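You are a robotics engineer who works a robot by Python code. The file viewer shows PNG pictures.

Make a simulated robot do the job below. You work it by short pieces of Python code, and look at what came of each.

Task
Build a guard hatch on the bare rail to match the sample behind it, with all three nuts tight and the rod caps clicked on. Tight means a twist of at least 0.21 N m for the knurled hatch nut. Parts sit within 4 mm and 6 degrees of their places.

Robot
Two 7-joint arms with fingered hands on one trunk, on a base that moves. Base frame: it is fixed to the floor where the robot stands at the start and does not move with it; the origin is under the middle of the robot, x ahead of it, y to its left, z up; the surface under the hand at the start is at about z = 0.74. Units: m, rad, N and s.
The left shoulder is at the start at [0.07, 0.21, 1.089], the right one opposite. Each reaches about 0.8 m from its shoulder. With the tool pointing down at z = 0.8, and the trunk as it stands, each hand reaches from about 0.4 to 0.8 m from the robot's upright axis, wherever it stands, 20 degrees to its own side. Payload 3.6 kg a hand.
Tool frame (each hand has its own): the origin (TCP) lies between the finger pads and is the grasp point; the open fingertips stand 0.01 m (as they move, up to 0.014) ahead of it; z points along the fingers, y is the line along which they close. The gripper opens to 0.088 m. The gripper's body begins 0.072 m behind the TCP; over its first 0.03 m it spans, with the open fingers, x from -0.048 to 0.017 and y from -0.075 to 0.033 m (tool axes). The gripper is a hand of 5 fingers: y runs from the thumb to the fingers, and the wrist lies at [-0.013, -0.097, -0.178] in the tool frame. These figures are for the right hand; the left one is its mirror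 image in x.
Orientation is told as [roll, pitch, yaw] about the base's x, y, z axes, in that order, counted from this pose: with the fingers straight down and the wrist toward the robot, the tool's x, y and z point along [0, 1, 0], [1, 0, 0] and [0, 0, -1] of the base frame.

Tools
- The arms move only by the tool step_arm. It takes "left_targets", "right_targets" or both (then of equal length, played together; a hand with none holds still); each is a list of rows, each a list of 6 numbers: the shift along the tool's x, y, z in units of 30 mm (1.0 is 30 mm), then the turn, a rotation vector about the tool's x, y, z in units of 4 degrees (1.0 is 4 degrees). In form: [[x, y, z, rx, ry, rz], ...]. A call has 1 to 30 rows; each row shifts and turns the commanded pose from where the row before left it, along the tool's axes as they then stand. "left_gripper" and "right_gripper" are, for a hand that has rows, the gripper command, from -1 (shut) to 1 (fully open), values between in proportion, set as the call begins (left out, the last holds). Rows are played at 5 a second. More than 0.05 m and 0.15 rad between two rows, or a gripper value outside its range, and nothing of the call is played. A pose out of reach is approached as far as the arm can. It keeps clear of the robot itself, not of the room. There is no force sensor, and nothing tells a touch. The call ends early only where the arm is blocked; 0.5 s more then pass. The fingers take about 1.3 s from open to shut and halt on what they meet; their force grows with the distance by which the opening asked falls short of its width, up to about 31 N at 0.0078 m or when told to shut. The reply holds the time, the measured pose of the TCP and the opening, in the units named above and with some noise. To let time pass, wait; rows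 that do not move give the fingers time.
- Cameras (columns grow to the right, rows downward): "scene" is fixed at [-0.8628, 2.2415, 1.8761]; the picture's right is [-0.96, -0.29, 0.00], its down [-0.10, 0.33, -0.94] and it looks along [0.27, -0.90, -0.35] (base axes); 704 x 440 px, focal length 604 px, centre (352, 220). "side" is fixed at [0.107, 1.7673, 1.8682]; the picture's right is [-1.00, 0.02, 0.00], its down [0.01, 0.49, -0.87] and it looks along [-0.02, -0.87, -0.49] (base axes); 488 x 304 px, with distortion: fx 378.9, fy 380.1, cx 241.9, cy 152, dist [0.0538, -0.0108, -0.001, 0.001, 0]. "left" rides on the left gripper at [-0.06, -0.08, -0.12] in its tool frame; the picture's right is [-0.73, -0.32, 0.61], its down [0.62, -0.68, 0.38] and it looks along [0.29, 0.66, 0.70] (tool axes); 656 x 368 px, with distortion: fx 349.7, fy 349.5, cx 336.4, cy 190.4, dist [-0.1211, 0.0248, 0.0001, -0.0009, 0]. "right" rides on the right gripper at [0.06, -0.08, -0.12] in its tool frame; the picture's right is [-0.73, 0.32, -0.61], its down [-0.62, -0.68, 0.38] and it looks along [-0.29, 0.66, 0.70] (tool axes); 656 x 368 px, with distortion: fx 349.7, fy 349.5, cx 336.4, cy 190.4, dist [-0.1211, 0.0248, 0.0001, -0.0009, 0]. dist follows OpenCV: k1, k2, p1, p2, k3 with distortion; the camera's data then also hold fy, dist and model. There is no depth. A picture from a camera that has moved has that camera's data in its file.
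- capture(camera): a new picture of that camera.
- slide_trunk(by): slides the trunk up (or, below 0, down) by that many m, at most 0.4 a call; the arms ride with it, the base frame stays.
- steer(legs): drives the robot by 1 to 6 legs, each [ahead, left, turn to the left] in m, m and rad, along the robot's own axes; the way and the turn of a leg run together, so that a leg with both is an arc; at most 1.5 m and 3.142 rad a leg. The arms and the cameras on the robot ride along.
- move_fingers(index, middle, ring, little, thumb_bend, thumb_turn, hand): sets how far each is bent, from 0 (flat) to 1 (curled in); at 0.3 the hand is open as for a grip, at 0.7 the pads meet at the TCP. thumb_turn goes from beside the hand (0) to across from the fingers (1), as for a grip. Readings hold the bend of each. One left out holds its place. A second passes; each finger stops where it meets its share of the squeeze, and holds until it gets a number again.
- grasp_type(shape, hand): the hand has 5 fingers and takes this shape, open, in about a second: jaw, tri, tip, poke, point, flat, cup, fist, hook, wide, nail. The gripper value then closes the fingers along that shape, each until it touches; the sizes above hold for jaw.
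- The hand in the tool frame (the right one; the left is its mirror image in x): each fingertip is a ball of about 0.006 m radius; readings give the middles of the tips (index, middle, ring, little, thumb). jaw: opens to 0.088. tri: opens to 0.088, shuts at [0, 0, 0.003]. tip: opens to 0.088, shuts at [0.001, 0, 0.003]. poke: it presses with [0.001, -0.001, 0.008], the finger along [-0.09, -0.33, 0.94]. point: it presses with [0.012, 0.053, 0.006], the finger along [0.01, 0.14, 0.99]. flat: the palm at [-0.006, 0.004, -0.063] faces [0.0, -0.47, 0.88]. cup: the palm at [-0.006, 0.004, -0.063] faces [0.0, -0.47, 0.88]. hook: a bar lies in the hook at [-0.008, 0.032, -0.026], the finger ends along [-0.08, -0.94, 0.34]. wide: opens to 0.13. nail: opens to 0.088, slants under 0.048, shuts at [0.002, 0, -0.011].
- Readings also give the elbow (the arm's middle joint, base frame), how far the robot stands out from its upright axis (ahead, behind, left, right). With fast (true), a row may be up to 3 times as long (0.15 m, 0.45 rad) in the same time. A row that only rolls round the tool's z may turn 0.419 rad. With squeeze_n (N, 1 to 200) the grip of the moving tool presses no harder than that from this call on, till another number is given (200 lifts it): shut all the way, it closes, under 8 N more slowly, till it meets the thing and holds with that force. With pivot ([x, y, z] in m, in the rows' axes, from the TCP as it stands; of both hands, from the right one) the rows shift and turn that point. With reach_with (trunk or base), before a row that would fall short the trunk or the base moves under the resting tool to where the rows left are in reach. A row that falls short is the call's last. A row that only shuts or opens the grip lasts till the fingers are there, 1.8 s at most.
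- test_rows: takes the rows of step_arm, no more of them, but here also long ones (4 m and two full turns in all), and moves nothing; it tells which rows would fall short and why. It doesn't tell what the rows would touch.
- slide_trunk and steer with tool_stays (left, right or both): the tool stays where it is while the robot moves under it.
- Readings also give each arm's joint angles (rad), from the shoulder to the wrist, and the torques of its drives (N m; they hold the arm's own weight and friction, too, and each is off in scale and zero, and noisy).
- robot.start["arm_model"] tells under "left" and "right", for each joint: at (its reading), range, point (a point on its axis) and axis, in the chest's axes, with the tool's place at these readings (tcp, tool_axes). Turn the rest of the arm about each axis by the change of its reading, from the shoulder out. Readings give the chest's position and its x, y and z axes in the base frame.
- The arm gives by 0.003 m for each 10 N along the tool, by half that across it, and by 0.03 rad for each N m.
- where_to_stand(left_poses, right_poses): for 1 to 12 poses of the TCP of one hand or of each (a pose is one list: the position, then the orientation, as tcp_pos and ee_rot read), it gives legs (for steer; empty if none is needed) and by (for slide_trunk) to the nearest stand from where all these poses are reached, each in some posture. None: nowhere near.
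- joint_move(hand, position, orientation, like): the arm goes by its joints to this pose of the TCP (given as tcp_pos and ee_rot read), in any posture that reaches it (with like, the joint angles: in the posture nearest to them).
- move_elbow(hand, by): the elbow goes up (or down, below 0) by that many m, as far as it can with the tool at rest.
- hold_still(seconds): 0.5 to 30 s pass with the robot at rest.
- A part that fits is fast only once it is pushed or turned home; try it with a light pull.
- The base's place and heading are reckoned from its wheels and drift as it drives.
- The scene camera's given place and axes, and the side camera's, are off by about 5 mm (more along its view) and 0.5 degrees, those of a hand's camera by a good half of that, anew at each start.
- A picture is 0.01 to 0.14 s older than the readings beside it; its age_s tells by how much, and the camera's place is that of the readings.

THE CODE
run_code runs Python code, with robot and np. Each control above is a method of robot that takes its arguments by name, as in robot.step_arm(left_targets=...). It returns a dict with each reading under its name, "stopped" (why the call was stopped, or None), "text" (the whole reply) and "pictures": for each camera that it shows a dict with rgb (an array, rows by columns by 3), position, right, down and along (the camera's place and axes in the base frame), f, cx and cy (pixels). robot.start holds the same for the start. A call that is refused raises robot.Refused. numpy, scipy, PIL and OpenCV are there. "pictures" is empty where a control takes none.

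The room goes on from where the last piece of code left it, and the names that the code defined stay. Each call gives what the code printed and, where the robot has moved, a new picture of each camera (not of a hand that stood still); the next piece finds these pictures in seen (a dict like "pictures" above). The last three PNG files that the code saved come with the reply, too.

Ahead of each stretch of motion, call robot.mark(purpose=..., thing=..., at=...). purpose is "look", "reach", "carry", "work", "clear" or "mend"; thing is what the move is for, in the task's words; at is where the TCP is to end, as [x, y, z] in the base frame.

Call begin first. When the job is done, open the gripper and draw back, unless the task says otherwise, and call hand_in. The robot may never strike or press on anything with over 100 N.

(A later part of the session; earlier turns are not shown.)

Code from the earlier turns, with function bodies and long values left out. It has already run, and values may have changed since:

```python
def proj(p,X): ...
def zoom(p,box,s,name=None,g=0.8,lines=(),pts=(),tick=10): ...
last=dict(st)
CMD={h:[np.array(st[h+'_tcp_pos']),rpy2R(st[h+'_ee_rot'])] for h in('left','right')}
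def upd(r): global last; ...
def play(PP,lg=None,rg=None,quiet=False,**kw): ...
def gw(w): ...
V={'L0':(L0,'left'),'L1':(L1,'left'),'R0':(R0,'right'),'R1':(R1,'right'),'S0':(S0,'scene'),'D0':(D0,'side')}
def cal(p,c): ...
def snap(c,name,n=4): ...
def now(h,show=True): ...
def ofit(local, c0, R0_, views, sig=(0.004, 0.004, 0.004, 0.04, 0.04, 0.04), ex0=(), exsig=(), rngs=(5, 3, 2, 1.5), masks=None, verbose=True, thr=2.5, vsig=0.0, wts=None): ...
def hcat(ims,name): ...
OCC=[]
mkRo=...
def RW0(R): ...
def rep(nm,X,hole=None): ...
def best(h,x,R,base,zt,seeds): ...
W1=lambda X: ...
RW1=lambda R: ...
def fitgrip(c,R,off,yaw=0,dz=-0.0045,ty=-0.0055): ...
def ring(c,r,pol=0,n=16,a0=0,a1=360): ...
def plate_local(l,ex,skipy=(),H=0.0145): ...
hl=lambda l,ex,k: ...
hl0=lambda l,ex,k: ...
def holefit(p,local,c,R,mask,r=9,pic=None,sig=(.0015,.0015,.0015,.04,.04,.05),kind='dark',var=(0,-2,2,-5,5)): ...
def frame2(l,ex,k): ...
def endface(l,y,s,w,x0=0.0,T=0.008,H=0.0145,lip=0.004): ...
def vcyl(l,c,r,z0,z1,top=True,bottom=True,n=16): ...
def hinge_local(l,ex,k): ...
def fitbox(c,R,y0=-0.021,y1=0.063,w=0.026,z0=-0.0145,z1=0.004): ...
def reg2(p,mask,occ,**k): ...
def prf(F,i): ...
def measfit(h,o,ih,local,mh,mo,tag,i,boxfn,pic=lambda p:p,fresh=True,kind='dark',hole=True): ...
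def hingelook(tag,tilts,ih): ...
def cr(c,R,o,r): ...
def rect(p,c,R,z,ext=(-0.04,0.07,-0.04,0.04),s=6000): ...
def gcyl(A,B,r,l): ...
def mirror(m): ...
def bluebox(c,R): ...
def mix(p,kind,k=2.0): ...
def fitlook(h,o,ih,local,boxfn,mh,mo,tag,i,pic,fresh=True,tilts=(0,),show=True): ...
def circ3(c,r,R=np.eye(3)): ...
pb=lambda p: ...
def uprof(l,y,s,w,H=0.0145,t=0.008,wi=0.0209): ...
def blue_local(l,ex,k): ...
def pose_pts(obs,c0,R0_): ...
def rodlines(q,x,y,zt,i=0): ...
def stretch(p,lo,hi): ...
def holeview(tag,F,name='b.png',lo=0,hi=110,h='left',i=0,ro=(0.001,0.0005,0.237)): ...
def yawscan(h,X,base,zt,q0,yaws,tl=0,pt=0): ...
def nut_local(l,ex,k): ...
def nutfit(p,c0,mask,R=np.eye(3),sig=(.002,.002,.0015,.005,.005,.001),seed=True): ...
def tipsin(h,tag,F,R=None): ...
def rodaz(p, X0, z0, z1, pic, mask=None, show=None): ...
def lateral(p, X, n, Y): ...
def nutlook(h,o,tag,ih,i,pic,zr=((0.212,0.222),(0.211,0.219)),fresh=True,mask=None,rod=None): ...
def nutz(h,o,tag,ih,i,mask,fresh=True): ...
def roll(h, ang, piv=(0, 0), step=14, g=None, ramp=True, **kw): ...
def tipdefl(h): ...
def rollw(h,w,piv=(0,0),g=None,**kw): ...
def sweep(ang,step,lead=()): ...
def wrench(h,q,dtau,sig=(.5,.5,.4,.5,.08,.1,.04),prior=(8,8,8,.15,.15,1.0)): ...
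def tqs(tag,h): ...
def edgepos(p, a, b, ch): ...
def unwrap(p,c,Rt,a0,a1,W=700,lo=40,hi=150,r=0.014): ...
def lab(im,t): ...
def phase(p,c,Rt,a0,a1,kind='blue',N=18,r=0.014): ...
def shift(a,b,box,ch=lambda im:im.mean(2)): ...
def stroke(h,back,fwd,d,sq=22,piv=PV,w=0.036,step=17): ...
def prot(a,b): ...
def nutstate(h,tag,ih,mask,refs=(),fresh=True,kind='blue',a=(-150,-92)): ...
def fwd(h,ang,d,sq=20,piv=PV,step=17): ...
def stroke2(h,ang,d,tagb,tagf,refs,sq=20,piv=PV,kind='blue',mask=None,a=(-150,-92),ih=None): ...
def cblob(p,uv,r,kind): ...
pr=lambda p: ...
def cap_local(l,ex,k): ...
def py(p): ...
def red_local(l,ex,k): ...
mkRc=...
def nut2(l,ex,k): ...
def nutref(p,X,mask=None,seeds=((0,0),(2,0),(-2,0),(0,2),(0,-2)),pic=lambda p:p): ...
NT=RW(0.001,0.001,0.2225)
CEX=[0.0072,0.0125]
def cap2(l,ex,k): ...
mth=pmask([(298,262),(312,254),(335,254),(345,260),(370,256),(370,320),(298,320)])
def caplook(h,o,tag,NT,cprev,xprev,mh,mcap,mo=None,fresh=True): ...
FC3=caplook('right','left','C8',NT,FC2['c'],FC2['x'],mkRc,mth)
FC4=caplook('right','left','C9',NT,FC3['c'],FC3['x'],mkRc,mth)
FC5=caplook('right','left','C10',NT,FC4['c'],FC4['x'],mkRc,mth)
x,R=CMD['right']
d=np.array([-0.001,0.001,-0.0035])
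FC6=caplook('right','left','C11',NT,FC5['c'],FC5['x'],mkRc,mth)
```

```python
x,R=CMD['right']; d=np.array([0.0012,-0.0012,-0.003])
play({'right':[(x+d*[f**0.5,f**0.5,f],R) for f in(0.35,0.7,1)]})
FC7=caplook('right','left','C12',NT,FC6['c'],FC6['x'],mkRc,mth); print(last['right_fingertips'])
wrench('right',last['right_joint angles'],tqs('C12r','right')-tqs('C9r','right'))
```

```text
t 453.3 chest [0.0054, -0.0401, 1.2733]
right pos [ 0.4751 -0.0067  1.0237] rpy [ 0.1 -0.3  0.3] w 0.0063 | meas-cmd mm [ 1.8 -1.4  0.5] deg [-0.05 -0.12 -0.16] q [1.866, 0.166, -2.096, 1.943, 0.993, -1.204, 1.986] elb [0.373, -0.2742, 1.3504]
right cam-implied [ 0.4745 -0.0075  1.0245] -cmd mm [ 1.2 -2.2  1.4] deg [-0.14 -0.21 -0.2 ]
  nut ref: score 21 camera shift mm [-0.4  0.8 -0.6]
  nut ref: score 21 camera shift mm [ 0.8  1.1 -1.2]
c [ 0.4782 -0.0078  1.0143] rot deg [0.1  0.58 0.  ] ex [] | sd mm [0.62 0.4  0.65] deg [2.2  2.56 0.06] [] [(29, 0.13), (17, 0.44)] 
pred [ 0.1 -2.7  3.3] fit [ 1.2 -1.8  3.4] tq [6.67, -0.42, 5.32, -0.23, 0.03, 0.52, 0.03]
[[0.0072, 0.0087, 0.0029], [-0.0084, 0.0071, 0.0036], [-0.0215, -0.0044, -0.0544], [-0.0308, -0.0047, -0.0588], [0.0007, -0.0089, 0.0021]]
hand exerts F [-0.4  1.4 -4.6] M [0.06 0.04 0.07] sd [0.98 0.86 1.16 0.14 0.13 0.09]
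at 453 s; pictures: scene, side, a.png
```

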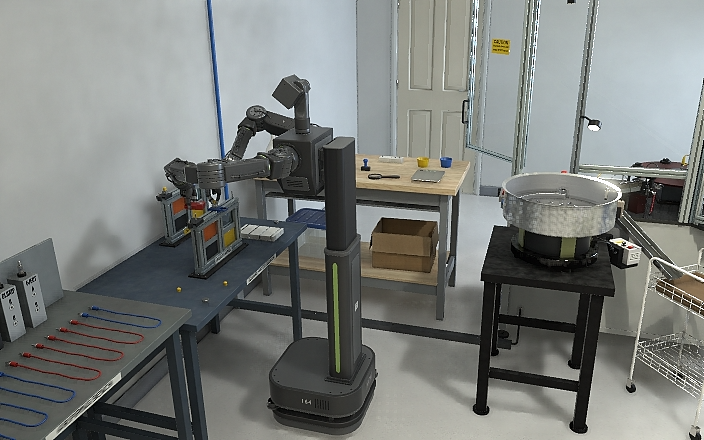

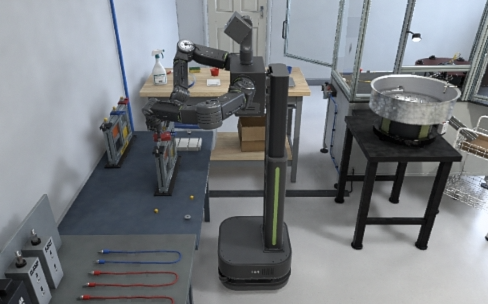

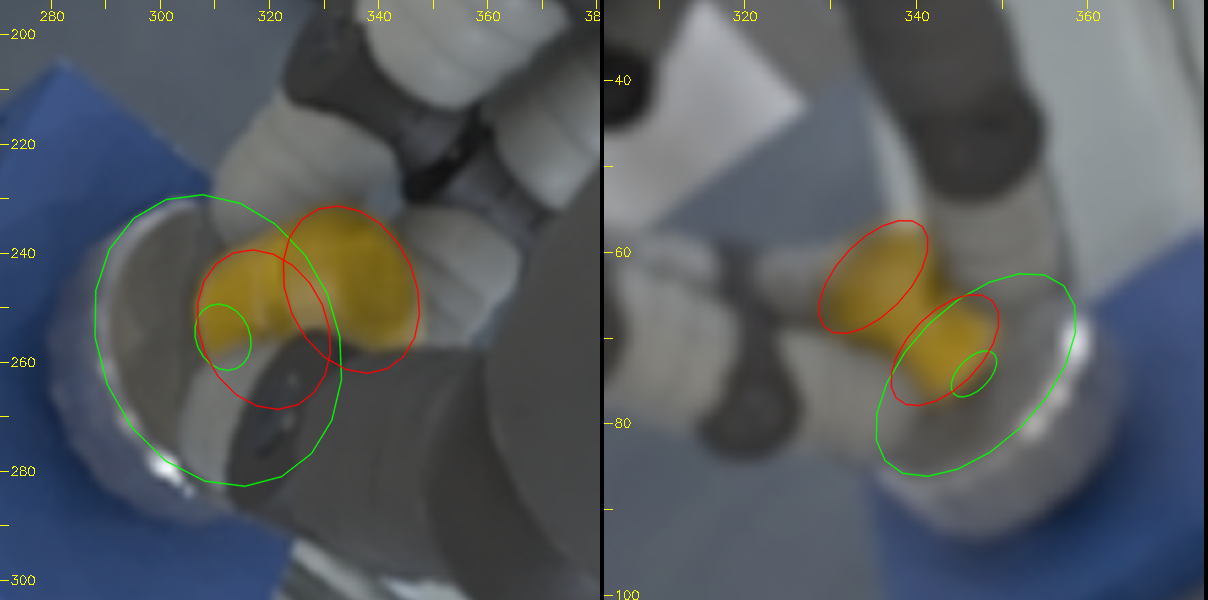

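```python
x,R=CMD['right']; d=np.array([0.0003,-0.0004,-0.0035])
play({'right':[(x+d*f,R) for f in(0.5,1)]})
FC8=caplook('right','left','C13',NT,FC7['c'],FC7['x'],mkRc,mth); print(last['right_fingertips'])
wrench('right',last['right_joint angles'],tqs('C13r','right')-tqs('C9r','right'))
```

```text
t 454.1 chest [0.0048, -0.0421, 1.2741]
right pos [ 0.4775 -0.0074  1.0221] rpy [ 0.1 -0.3  0.3] w 0.0067 | meas-cmd mm [ 3.9 -1.7  2.4] deg [-0.05 -0.12 -0.16] q [1.859, 0.166, -2.098, 1.937, 0.986, -1.201, 1.986] elb [0.3717, -0.2732, 1.3467]
right cam-implied [ 0.4769 -0.0065  1.0222] -cmd mm [ 3.2 -0.7  2.5] deg [-0.05 -0.14 -0.14]
  nut ref: score 44 camera shift mm [-1.6  0.7 -1.3]
  nut ref: score 27 camera shift mm [-0.1  0.8 -1.2]
c [ 0.4793 -0.0071  1.0122] rot deg [-0.16  0.15 -0.  ] ex [] | sd mm [0.84 0.52 1.02] deg [2.31 2.6  0.06] [] [(29, 0.23), (17, 1.1)] 
pred [ 3.5 -0.8  1. ] fit [ 2.3 -1.2  1.3] tq [5.81, -1.14, 4.15, 0.02, 0.28, 0.6, 0.11]
[[0.0072, 0.0089, 0.0033], [-0.0084, 0.0071, 0.0036], [-0.0215, -0.0044, -0.0544], [-0.0308, -0.0047, -0.0588], [0.0007, -0.0089, 0.0021]]
hand exerts F [-0.2  1.9 -7.9] M [ 0.04 -0.   -0.06] sd [0.98 0.86 1.16 0.14 0.13 0.09]
at 454 s; pictures: scene, side, a.png
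```

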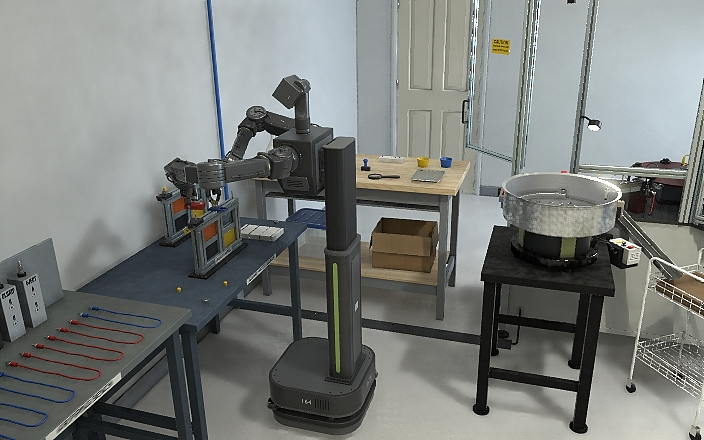

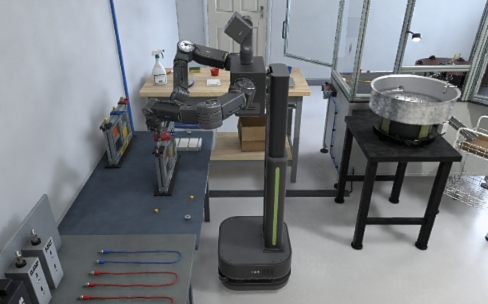

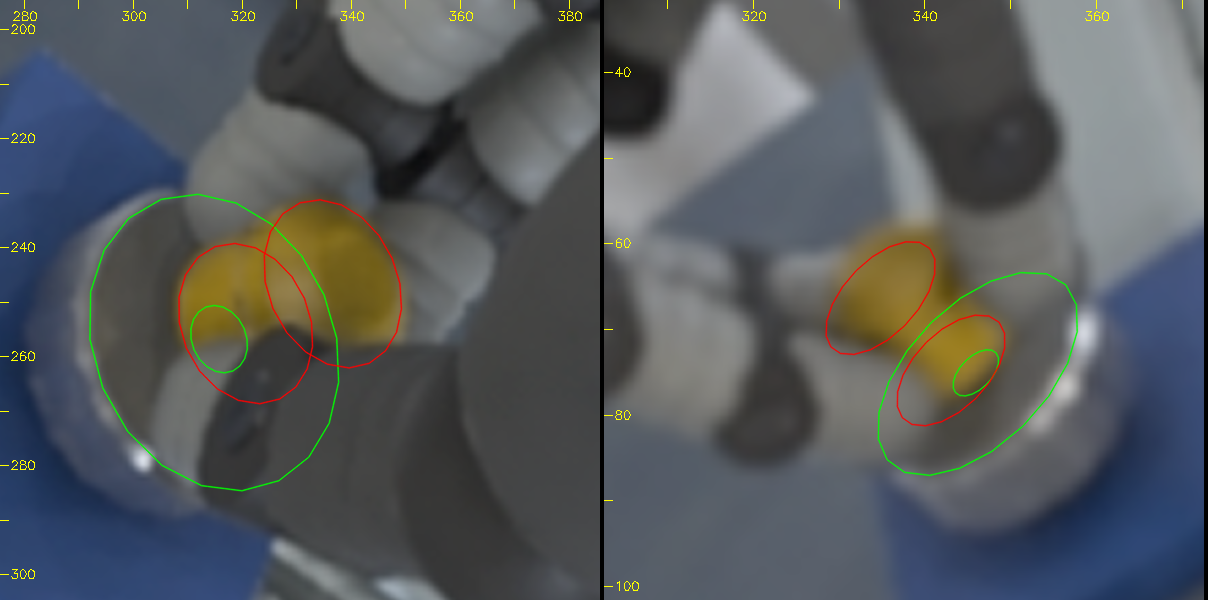

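```python
x,R=CMD['right']; d=np.array([0.0,0.0,0.008])
play({'right':[(x+d*f,R) for f in(0.4,0.8,1)]})
FC9=caplook('right','left','C14',NT,FC7['c'],FC7['x'],mkRc,mth); print(last['right_fingertips'])
wrench('right',last['right_joint angles'],tqs('C14r','right')-tqs('C9r','right'))
ims=[]
for t in('C10l','C11l','C12l','C13l','C14l'):
    ims.append(zoom(cal(*V[t]),(320,48,368,98),6))
hcat(ims,'b.png')
```

```text
t 454.9 chest [0.0059, -0.0401, 1.274]
right pos [ 0.4772 -0.0077  1.024 ] rpy [ 0.  -0.1  0.3] w 0.0058 | meas-cmd mm [ 3.6 -2.  -3.7] deg [-0.17  0.05 -0.16] q [1.866, 0.171, -2.093, 1.948, 0.993, -1.206, 1.983] elb [0.3719, -0.2755, 1.349]
right cam-implied [ 0.4773 -0.0077  1.0245] -cmd mm [ 3.7 -2.  -3.2] deg [-0.11  0.02 -0.11]
  nut ref: score 22 camera shift mm [-1.5  0.3 -1. ]
  nut ref: score 21 camera shift mm [-1.7  0.7 -1.8]
c [ 0.4793 -0.0076  1.0138] rot deg [-0.02 -0.38  0.  ] ex [] | sd mm [0.57 0.39 0.67] deg [2.23 2.54 0.06] [] [(30, 0.08), (18, 0.54)] 
pred [ 4.  -2.1  3.3] fit [ 2.3 -1.7  2.8] tq [9.22, 0.44, 8.04, -0.26, -0.34, 0.2, 0.11]
[[0.0072, 0.0093, 0.0028], [-0.0061, 0.0083, 0.0045], [-0.0215, -0.0044, -0.0544], [-0.0308, -0.0047, -0.0588], [0.0007, -0.0089, 0.0021]]
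hand exerts F [-2.5  0.5  4.2] M [ 0.07  0.03 -0.01] sd [0.98 0.86 1.16 0.14 0.13 0.09]
at 455 s; pictures: scene, side, a.png, b.png
```

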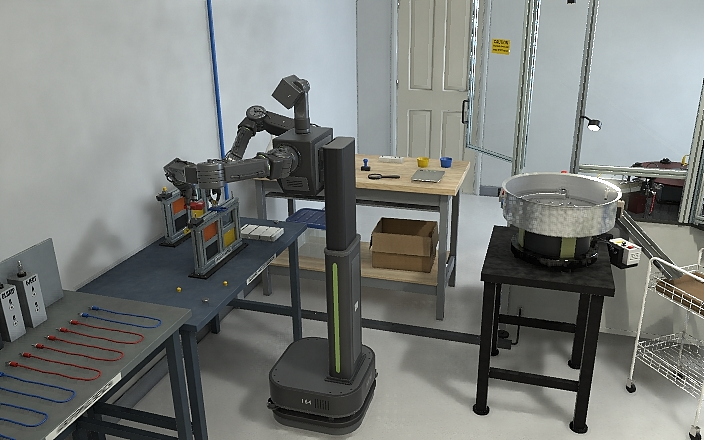

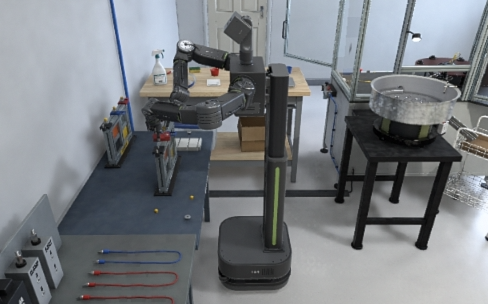

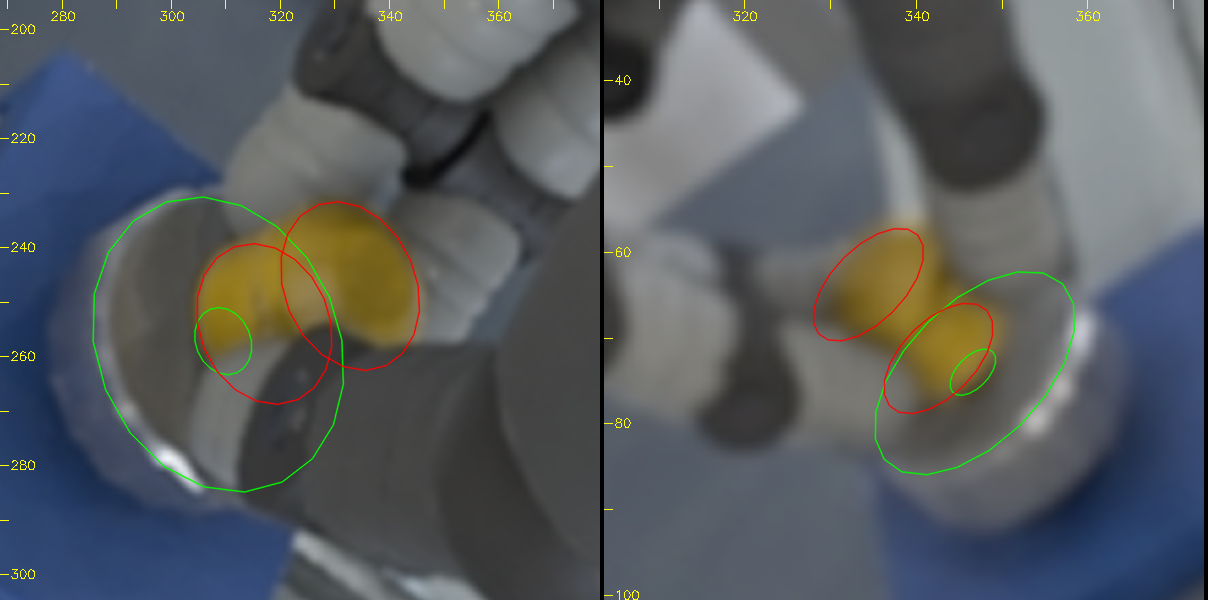

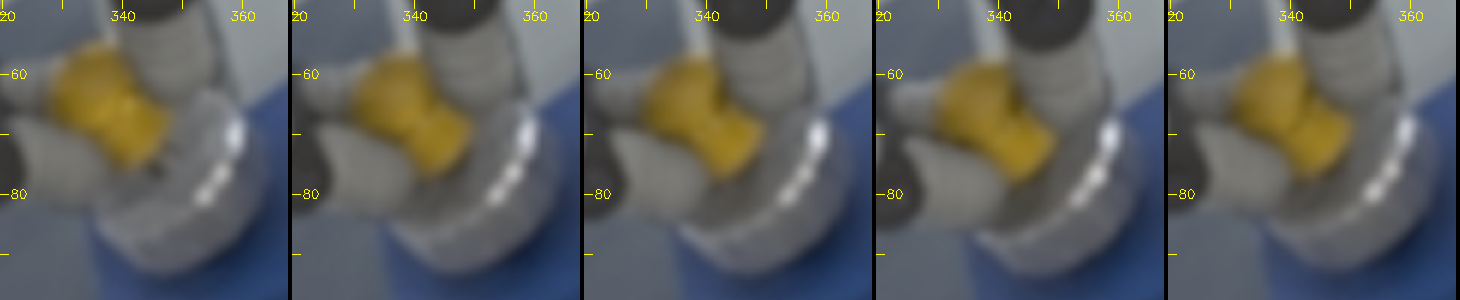

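```python
x,R=CMD['right']; d=np.array([0.0005,0.0,0.003])
play({'right':[(x+d*f,R) for f in(0.5,1)]})
FC10=caplook('right','left','C15',NT,FC7['c'],FC7['x'],mkRc,mth); print(last['right_fingertips'])
wrench('right',last['right_joint angles'],tqs('C15r','right')-tqs('C9r','right'))
ims=[]
for t in('C11l','C12l','C13l','C14l','C15l'):
    ims.append(zoom(cal(*V[t]),(320,48,368,98),6))
hcat(ims,'b.png')
```

```text
t 455.7 chest [0.0054, -0.0403, 1.2736]
right pos [ 0.476  -0.0067  1.0294] rpy [ 0.1 -0.2  0.3] w 0.0054 | meas-cmd mm [ 1.9 -1.  -1.3] deg [-0.05 -0.01 -0.11] q [1.873, 0.173, -2.084, 1.948, 1.002, -1.21, 1.974] elb [0.3687, -0.2745, 1.3517]
right cam-implied [ 0.4763 -0.0061  1.0285] -cmd mm [ 2.2 -0.4 -2.2] deg [ 0.01 -0.06 -0.06]
  nut ref: score 23 camera shift mm [-0.3 -0.5 -0. ]
  nut ref: score 19 camera shift mm [-1.4  0.4 -1.3]
c [ 0.4789 -0.0066  1.0191] rot deg [-0.2  -0.37  0.  ] ex [] | sd mm [0.56 0.39 0.64] deg [2.2  2.54 0.06] [] [(29, 0.16), (18, 0.45)] 
pred [ 2.9 -0.4  7.3] fit [ 1.9 -0.7  8.1] tq [8.77, -0.61, 8.3, -0.72, -0.38, 0.39, 0.11]
[[0.0072, 0.0093, 0.0028], [-0.0061, 0.0083, 0.0045], [-0.0215, -0.0044, -0.0544], [-0.0308, -0.0047, -0.0588], [0.0007, -0.0089, 0.0021]]
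hand exerts F [-2.1  2.2  3.1] M [-0.02  0.03 -0.02] sd [0.97 0.86 1.15 0.14 0.13 0.09]
at 456 s; pictures: scene, right, side, a.png, b.png
```

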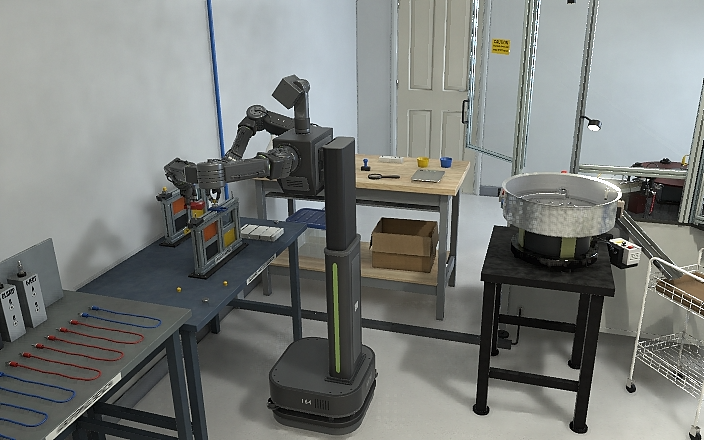

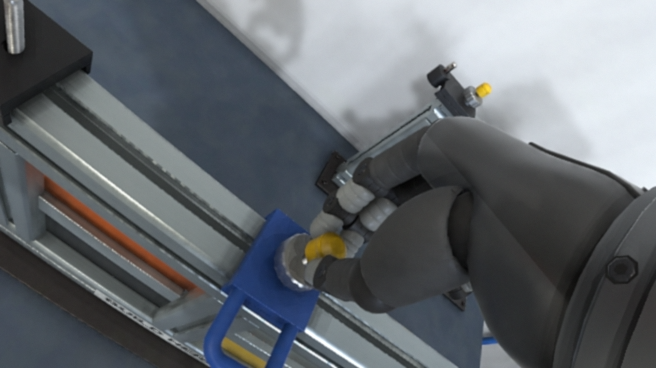

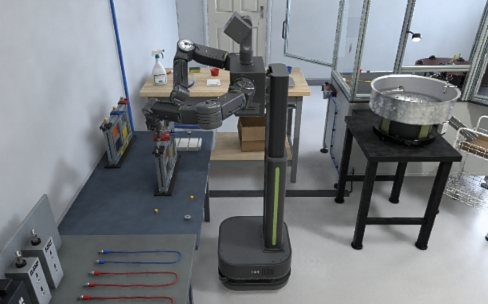

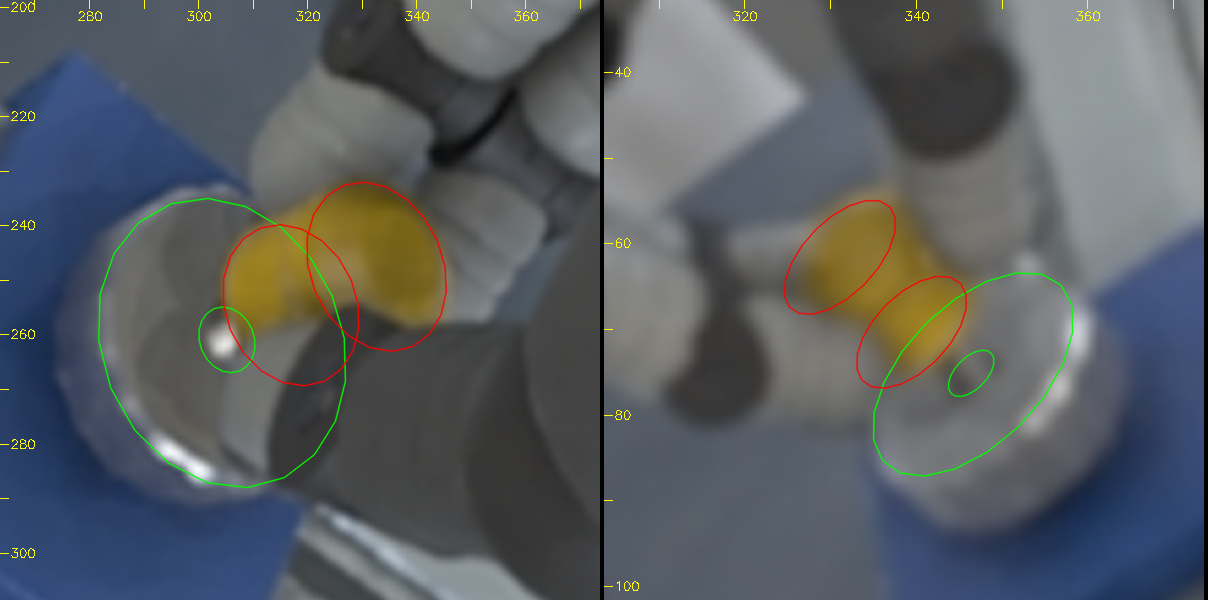

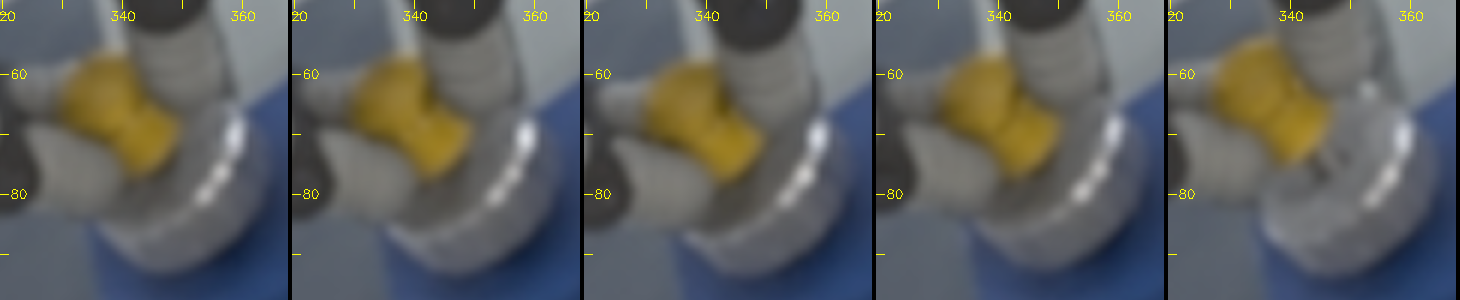

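```python
robot.mark(purpose='work',thing='rod cap on the middle rod: press home',at=[0.477,-0.005,1.035])
x,R=CMD['right']
play({'right':[(x+[0,0,-0.003],R),(x+[0,0,-0.006],R)]},quiet=True)
x,R=CMD['right']
play({'right':[(x,R),(x,R),(x+[0,0,0.006],R),(x+[0,0,0.016],R),(x+[0.001,0.001,0.024],R)]},rg=gw(0.028))
now('right'); pr_=snap('right','C16r',n=10); pl_=snap('left','C16l',n=10)
OCC[:]=[]; q1,_=nutref(pr_,NT,mkRo); q2,_=nutref(pl_,NT,None)
FS=ofit(cap2,NT+[0,0,0.003],np.eye(3),[py(q1),py(q2)],masks=[None,None],sig=(.002,.002,.002,.02,.02,.001),ex0=CEX,exsig=(0.0005,0.002),rngs=(3,2,1.5),thr=1.5)
print(np.round((FS['c']-NT)*1e3,1))
ims=[]
for pp,r in((q1,55),(q2,35)):
    u=proj(pp,NT+[0,0,0.012])[0]; ims.append(zoom(pp,(u[0]-r,u[1]-r,u[0]+r,u[1]+r),300/r,lines=[circ3(NT,0.0132),(circ3(FS['c'],FS['ex'][0]),(255,0,0)),(circ3(FS['c']+[0,0,FS['ex'][1]],FS['ex'][0]),(255,0,0))]))
hcat(ims,'a.png')
```

```text
t 459.0 chest [0.0071, -0.0389, 1.273]
right pos [ 0.4774 -0.0053  1.048 ] rpy [ 0.1 -0.1  0.3] w 0.0271 | meas-cmd mm [ 2.3 -0.6 -0.7] deg [-0.05  0.05 -0.11] q [1.916, 0.182, -2.065, 1.953, 1.054, -1.21, 1.948] elb [0.3657, -0.2751, 1.3656]
right cam-implied [ 0.4771 -0.0057  1.0482] -cmd mm [ 2.  -1.  -0.5] deg [-0.07  0.02 -0.05]
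  nut ref: score 28 camera shift mm [-1.5  0.1 -0.8]
  nut ref: score 17 camera shift mm [-1.4  0.2 -1. ]
c [ 0.4775 -0.0076  1.0157] rot deg [ 0.    0.12 -0.  ] ex [0.0073 0.0126] | sd mm [0.38 0.36 0.65] deg [1.08 1.09 0.06] [0.19 0.69] [(44, 0.18), (26, 0.32)] 
[ 0.5 -1.7  4.7]
at 459 s; pictures: scene, right, side, a.png
```

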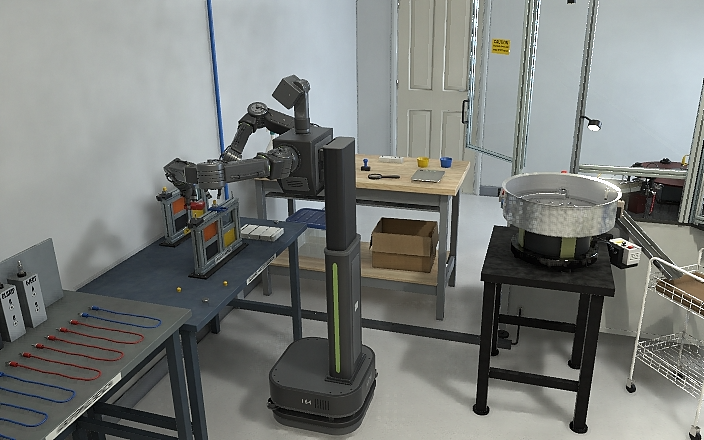

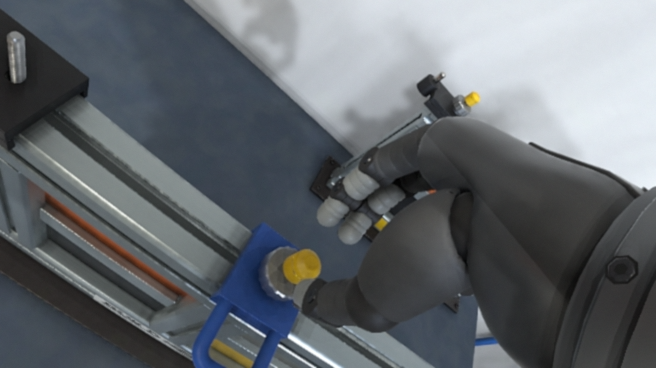

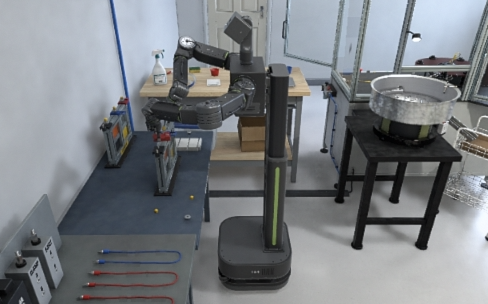

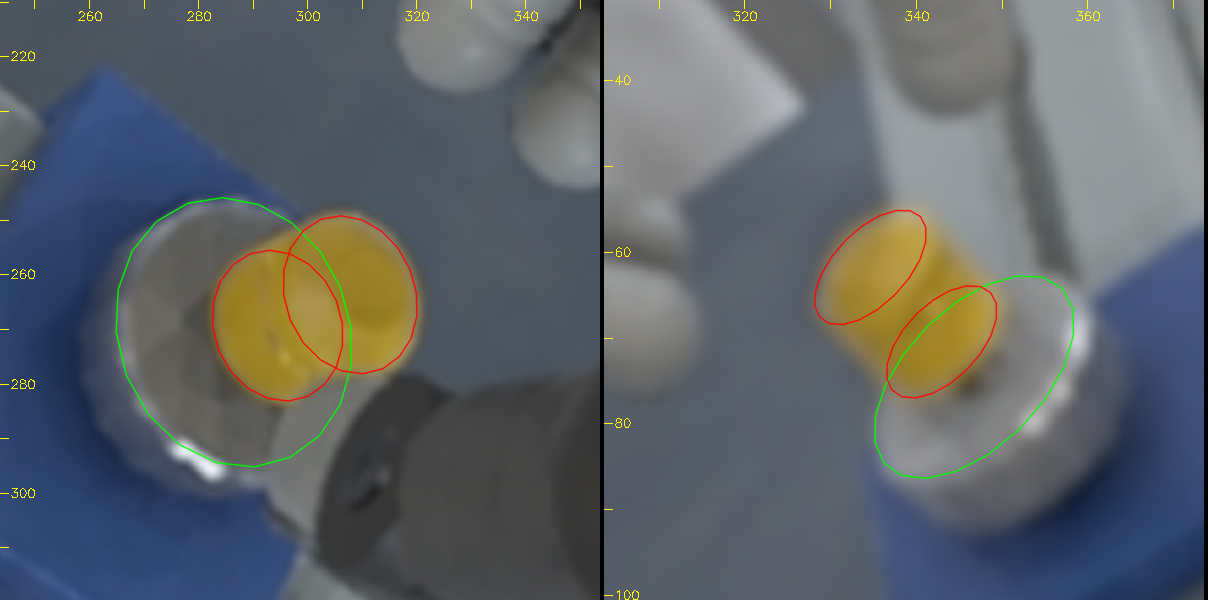

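```python
x,R=CMD['right']
play({'right':[(x,R),(x+[0,0,-0.001],R),(x+[0,0,-0.003],R),(x+[0,0,-0.005],R)]},rg=-1,squeeze_n=20)
xx,RR=now('right'); T=np.array(last['right_fingertips'])[[0,1,4]]; print(T*1e3); print((xx+T@RR.T-[0.4788,-0.007,1.029])*1e3); print(last['right_joint torques'])
pr_=snap('right','C17r',n=10); pl_=snap('left','C17l',n=10)
ims=[]
for pp,r in((pr_,55),(pl_,35)):
    u=proj(pp,NT+[0,0,0.018])[0]; ims.append(zoom(pp,(u[0]-r,u[1]-r,u[0]+r,u[1]+r),300/r))
hcat(ims,'a.png')
```

```text
t 461.2 chest [0.0071, -0.0388, 1.273]
right pos [ 0.4775 -0.0057  1.0413] rpy [ 0.1 -0.1  0.3] w 0.0 | meas-cmd mm [ 2.4 -1.  -2.4] deg [-0.05  0.05 -0.11] q [1.902, 0.176, -2.07, 1.95, 1.038, -1.208, 1.957] elb [0.3712, -0.2771, 1.3601]
right cam-implied [ 0.4769 -0.0041  1.0415] -cmd mm [ 1.8  0.6 -2.2] deg [-0.13  0.01  0.  ]
[[ 8.  -0.2  2. ]
 [-8.1 -6.6 -1.7]
 [ 1.  11.4 -3.7]]
[[-2.1665 10.8654 10.5405]
 [-8.4496 -5.2872 14.2114]
 [ 9.4725  3.953  16.2678]]
[8.76, 0.94, 6.46, -1.0, -0.4, -0.11, 0.07]
at 461 s; pictures: scene, right, side, a.png
```

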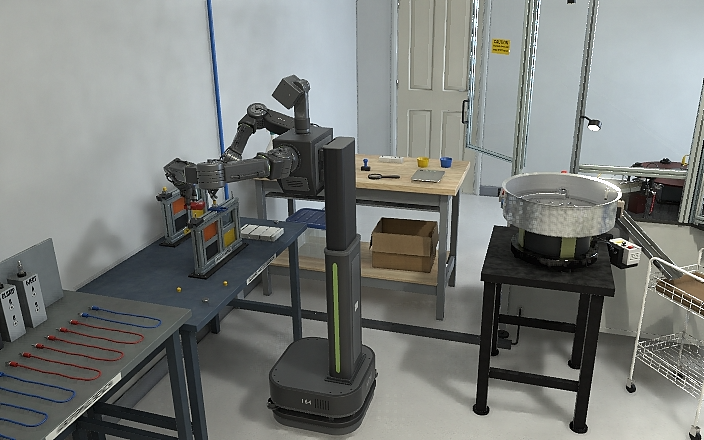

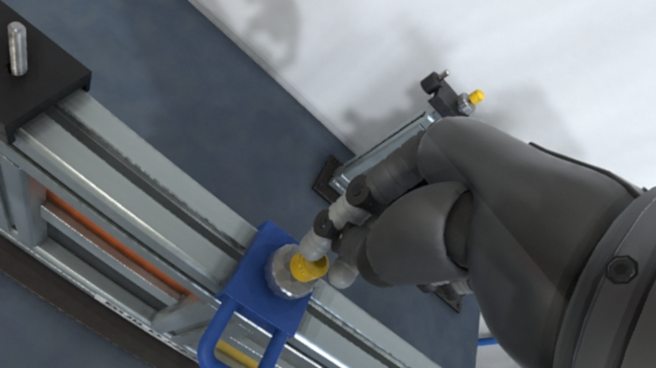

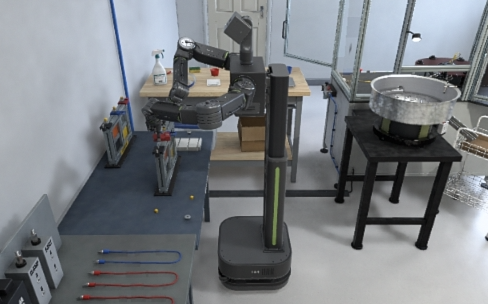

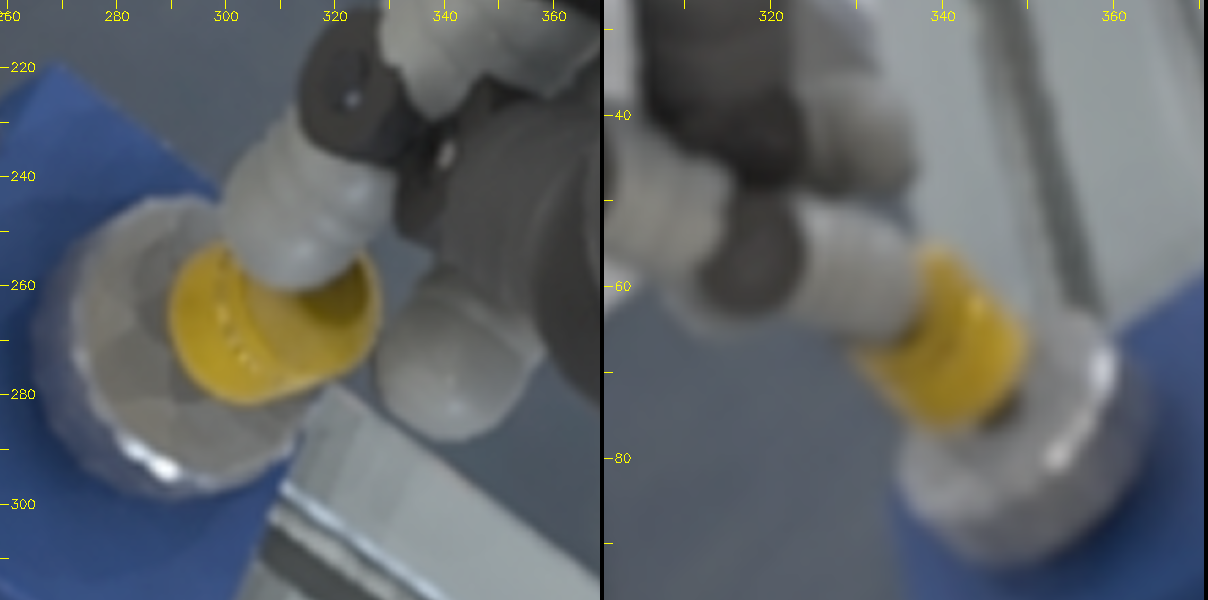

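```python
r=upd(robot.grasp_type(shape='poke',hand='right'))
xx,RR=now('right'); T=np.array(last['right_fingertips']); print(T*1e3); print((xx+T@RR.T-[0.4788,-0.007,1.029])*1e3); print(last['right_joint torques'],last['right_bend'])
pr_=snap('right','C18r',n=10); pl_=snap('left','C18l',n=10)
ims=[]
for pp,r in((pr_,55),(pl_,35)):
    u=proj(pp,NT+[0,0,0.018])[0]; ims.append(zoom(pp,(u[0]-r,u[1]-r,u[0]+r,u[1]+r),300/r))
hcat(ims,'a.png')
```

```text
right cam-implied [ 0.4768 -0.0043  1.0416] -cmd mm [ 1.7  0.5 -2.1] deg [-0.13  0.01 -0.01]
[[  1.5   5.4   5. ]
 [ -8.   -2.5 -34.6]
 [-21.   -6.6 -41.2]
 [-31.3  -7.3 -45.9]
 [ 10.8   0.3 -31.5]]
[[  3.3819   4.2817   7.6449]
 [ -4.5528  -5.3083  47.2162]
 [ -8.5709 -18.3443  53.7956]
 [ -9.2046 -28.6529  58.4862]
 [ -1.8887  13.515   44.1376]]
[8.98, 0.99, 6.45, -1.03, -0.37, -0.08, 0.02] [0.66, 0.9, 0.91, 0.92, 1.0, 0.91]
at 463 s; pictures: scene, side, a.png
```

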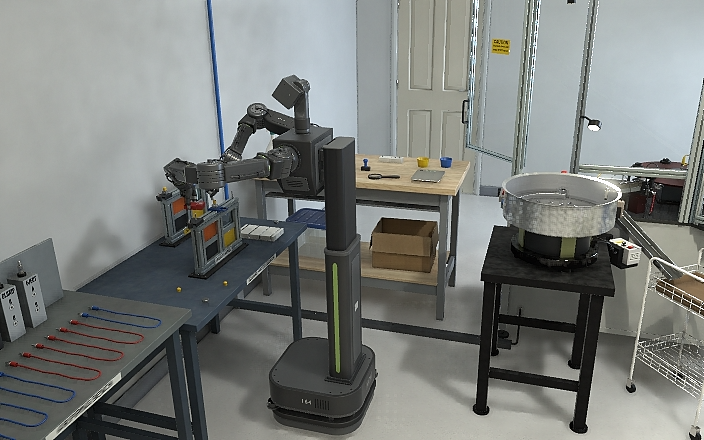

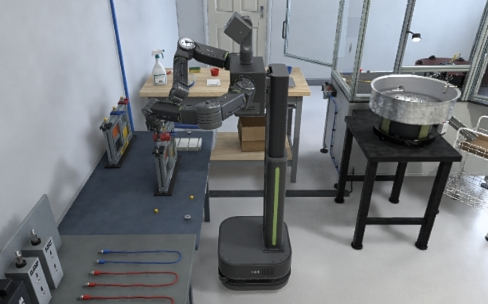

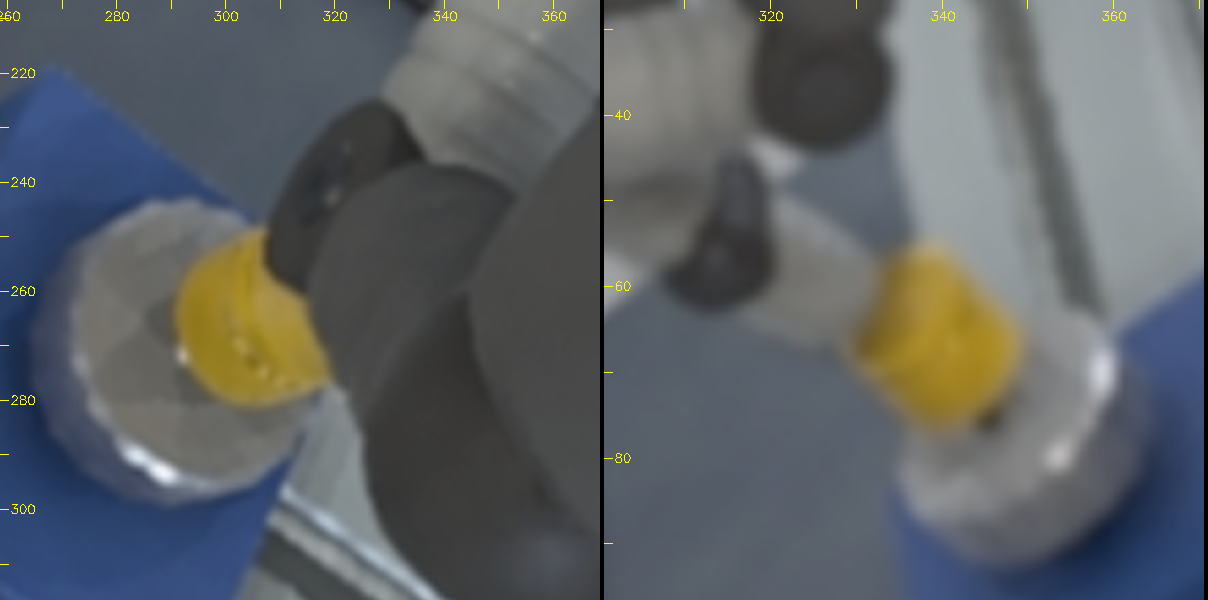

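```python
x,R=CMD['right']
play({'right':[(x+[0,-0.001,0.003],R),(x+[0.0005,-0.003,0.004],R),(x+[0.0005,-0.0035,0.002],R)]})
xx,RR=now('right'); T=np.array(last['right_fingertips'])[:1]; print(T*1e3); print((xx+T@RR.T-[0.4788,-0.007,1.029])*1e3); print(last['right_joint torques'],last['right_bend'])
pr_=snap('right','C19r',n=10); pl_=snap('left','C19l',n=10)
ims=[]
for pp,r in((pr_,55),(pl_,35)):
    u=proj(pp,NT+[0,0,0.018])[0]; ims.append(zoom(pp,(u[0]-r,u[1]-r,u[0]+r,u[1]+r),300/r))
hcat(ims,'a.png')
```

```text
t 463.9 chest [0.0072, -0.0389, 1.273]
right pos [ 0.477  -0.0082  1.044 ] rpy [ 0.1 -0.1  0.3] w 0.0 | meas-cmd mm [ 1.4  0.  -1.7] deg [-0.05  0.05 -0.11] q [1.908, 0.19, -2.068, 1.958, 1.04, -1.208, 1.951] elb [0.3673, -0.2803, 1.3579]
right cam-implied [ 0.4782 -0.0093  1.0457] -cmd mm [ 2.6 -1.1 -0. ] deg [-0.1  -0.04 -0.02]
[[1.8 0.5 2.2]]
[[-0.1372 -0.5086 14.4649]]
[8.49, 1.3, 6.14, -0.86, -0.47, -0.11, 0.11] [0.71, 0.93, 0.95, 0.96, 1.0, 1.0]
at 464 s; pictures: scene, right, side, a.png
```

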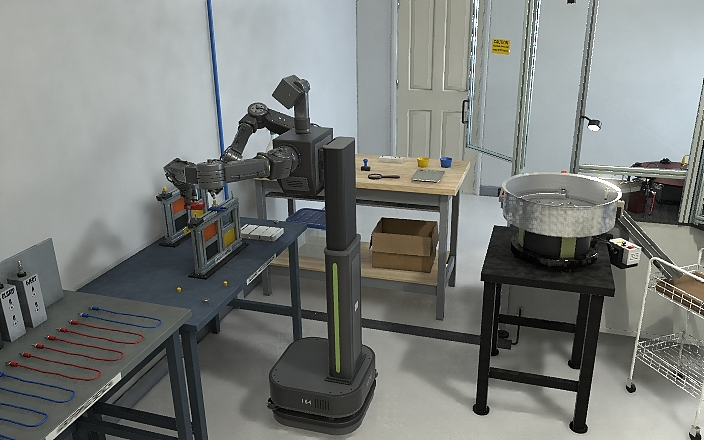

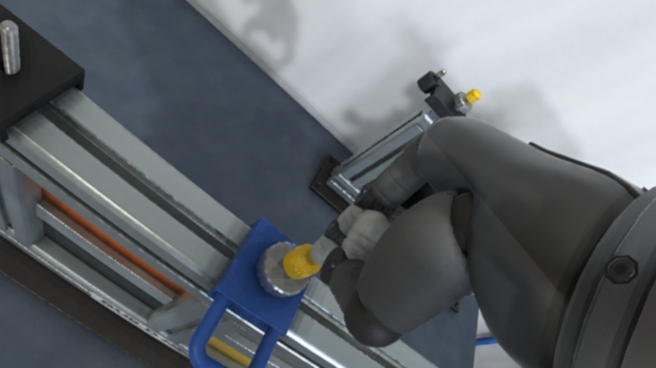

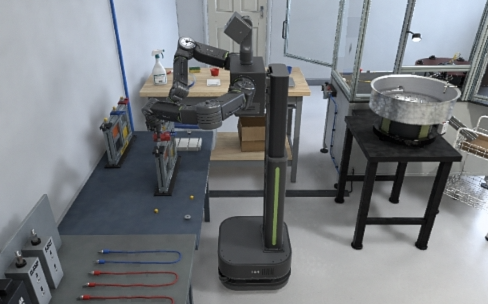

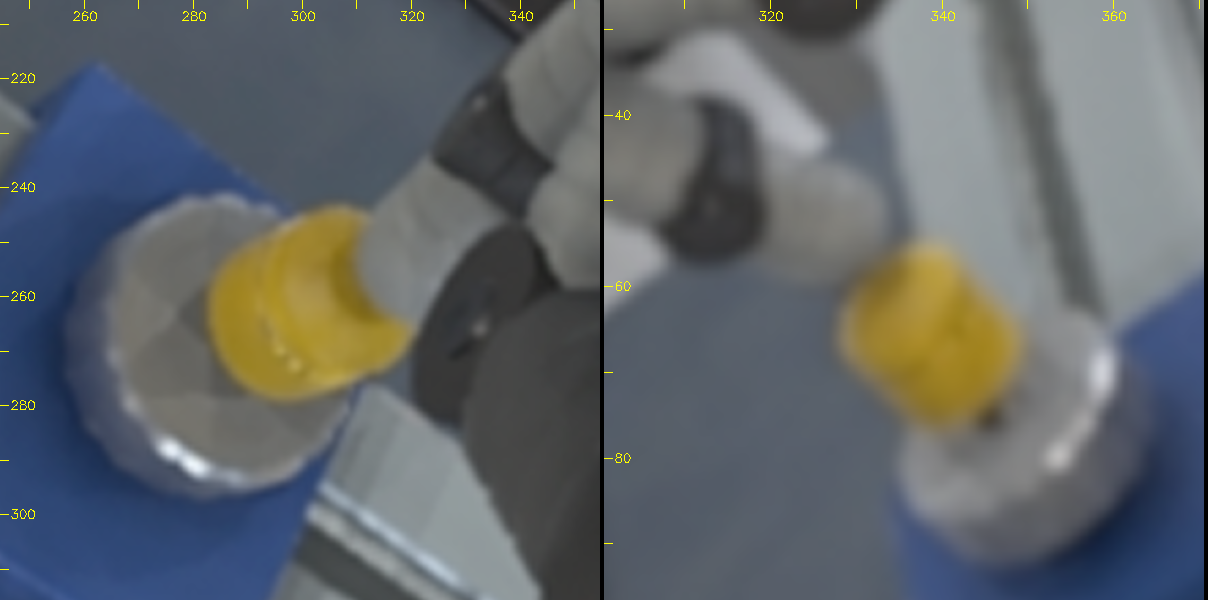

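```python
def capview(tags,NT,name='b.png',r=26,s=5.5):
    ims=[]
    for t in tags:
        pp=cal(*V[t]); u=proj(pp,NT+[0,0,0.010])[0]; ims.append(zoom(pp,(u[0]-r,u[1]-r,u[0]+r,u[1]+r),s))
    hcat(ims,name)
def pressrep(h,o,tag,ref,NT):
    xx,RR=now(h); T=np.array(last[h+'_fingertips'])[:1]; print('tip',T*1e3,'rel nut top',np.round((xx+T@RR.T-NT)*1e3,1),last[h+'_joint torques'],last[h+'_bend'])
    p=snap(h,tag+h[0],n=10); q=snap(o,tag+o[0],n=10)
    wrench(h,last[h+'_joint angles'],tqs(tag+h[0],h)-tqs(ref+h[0],h))
    ims=[]
    for pp,r in((p,55),(q,35)):
        u=proj(pp,NT+[0,0,0.015])[0]; ims.append(zoom(pp,(u[0]-r,u[1]-r,u[0]+r,u[1]+r),300/r))
    hcat(ims,'a.png')
x,R=CMD['right']
play({'right':[(x+[0,0.0003*k,-d],R) for k,d in enumerate((0.004,0.008,0.011,0.014))]},squeeze_n=200)
pressrep('right','left','C20','C19',NT); capview(['C13l','C16l','C19l','C20l'],NT)
```

```text
t 465.2 chest [0.0045, -0.0403, 1.2729]
right pos [ 0.4783 -0.0084  1.0375] rpy [ 0.3 -0.5  0.3] w 0.0 | meas-cmd mm [ 2.7 -1.1  5.8] deg [ 0.12 -0.29 -0.16] q [1.887, 0.187, -2.075, 1.95, 1.014, -1.206, 1.96] elb [0.3737, -0.2822, 1.3546]
right cam-implied [ 0.4783 -0.0068  1.0381] -cmd mm [2.7 0.5 6.5] deg [ 0.13 -0.55 -0.01]
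tip [[ 2.1 -3.5  0.7]] rel nut top [[-2.3  1.2 26.5]] [3.66, -0.04, -0.32, 0.76, 1.42, 0.17, -0.26] [0.72, 0.93, 0.95, 0.96, 1.0, 1.0]
hand exerts F [ -2.   -3.2 -14.9] M [0.03 0.16 0.19] sd [0.98 0.86 1.14 0.14 0.13 0.09]
at 465 s; pictures: scene, right, side, a.png, b.png
```

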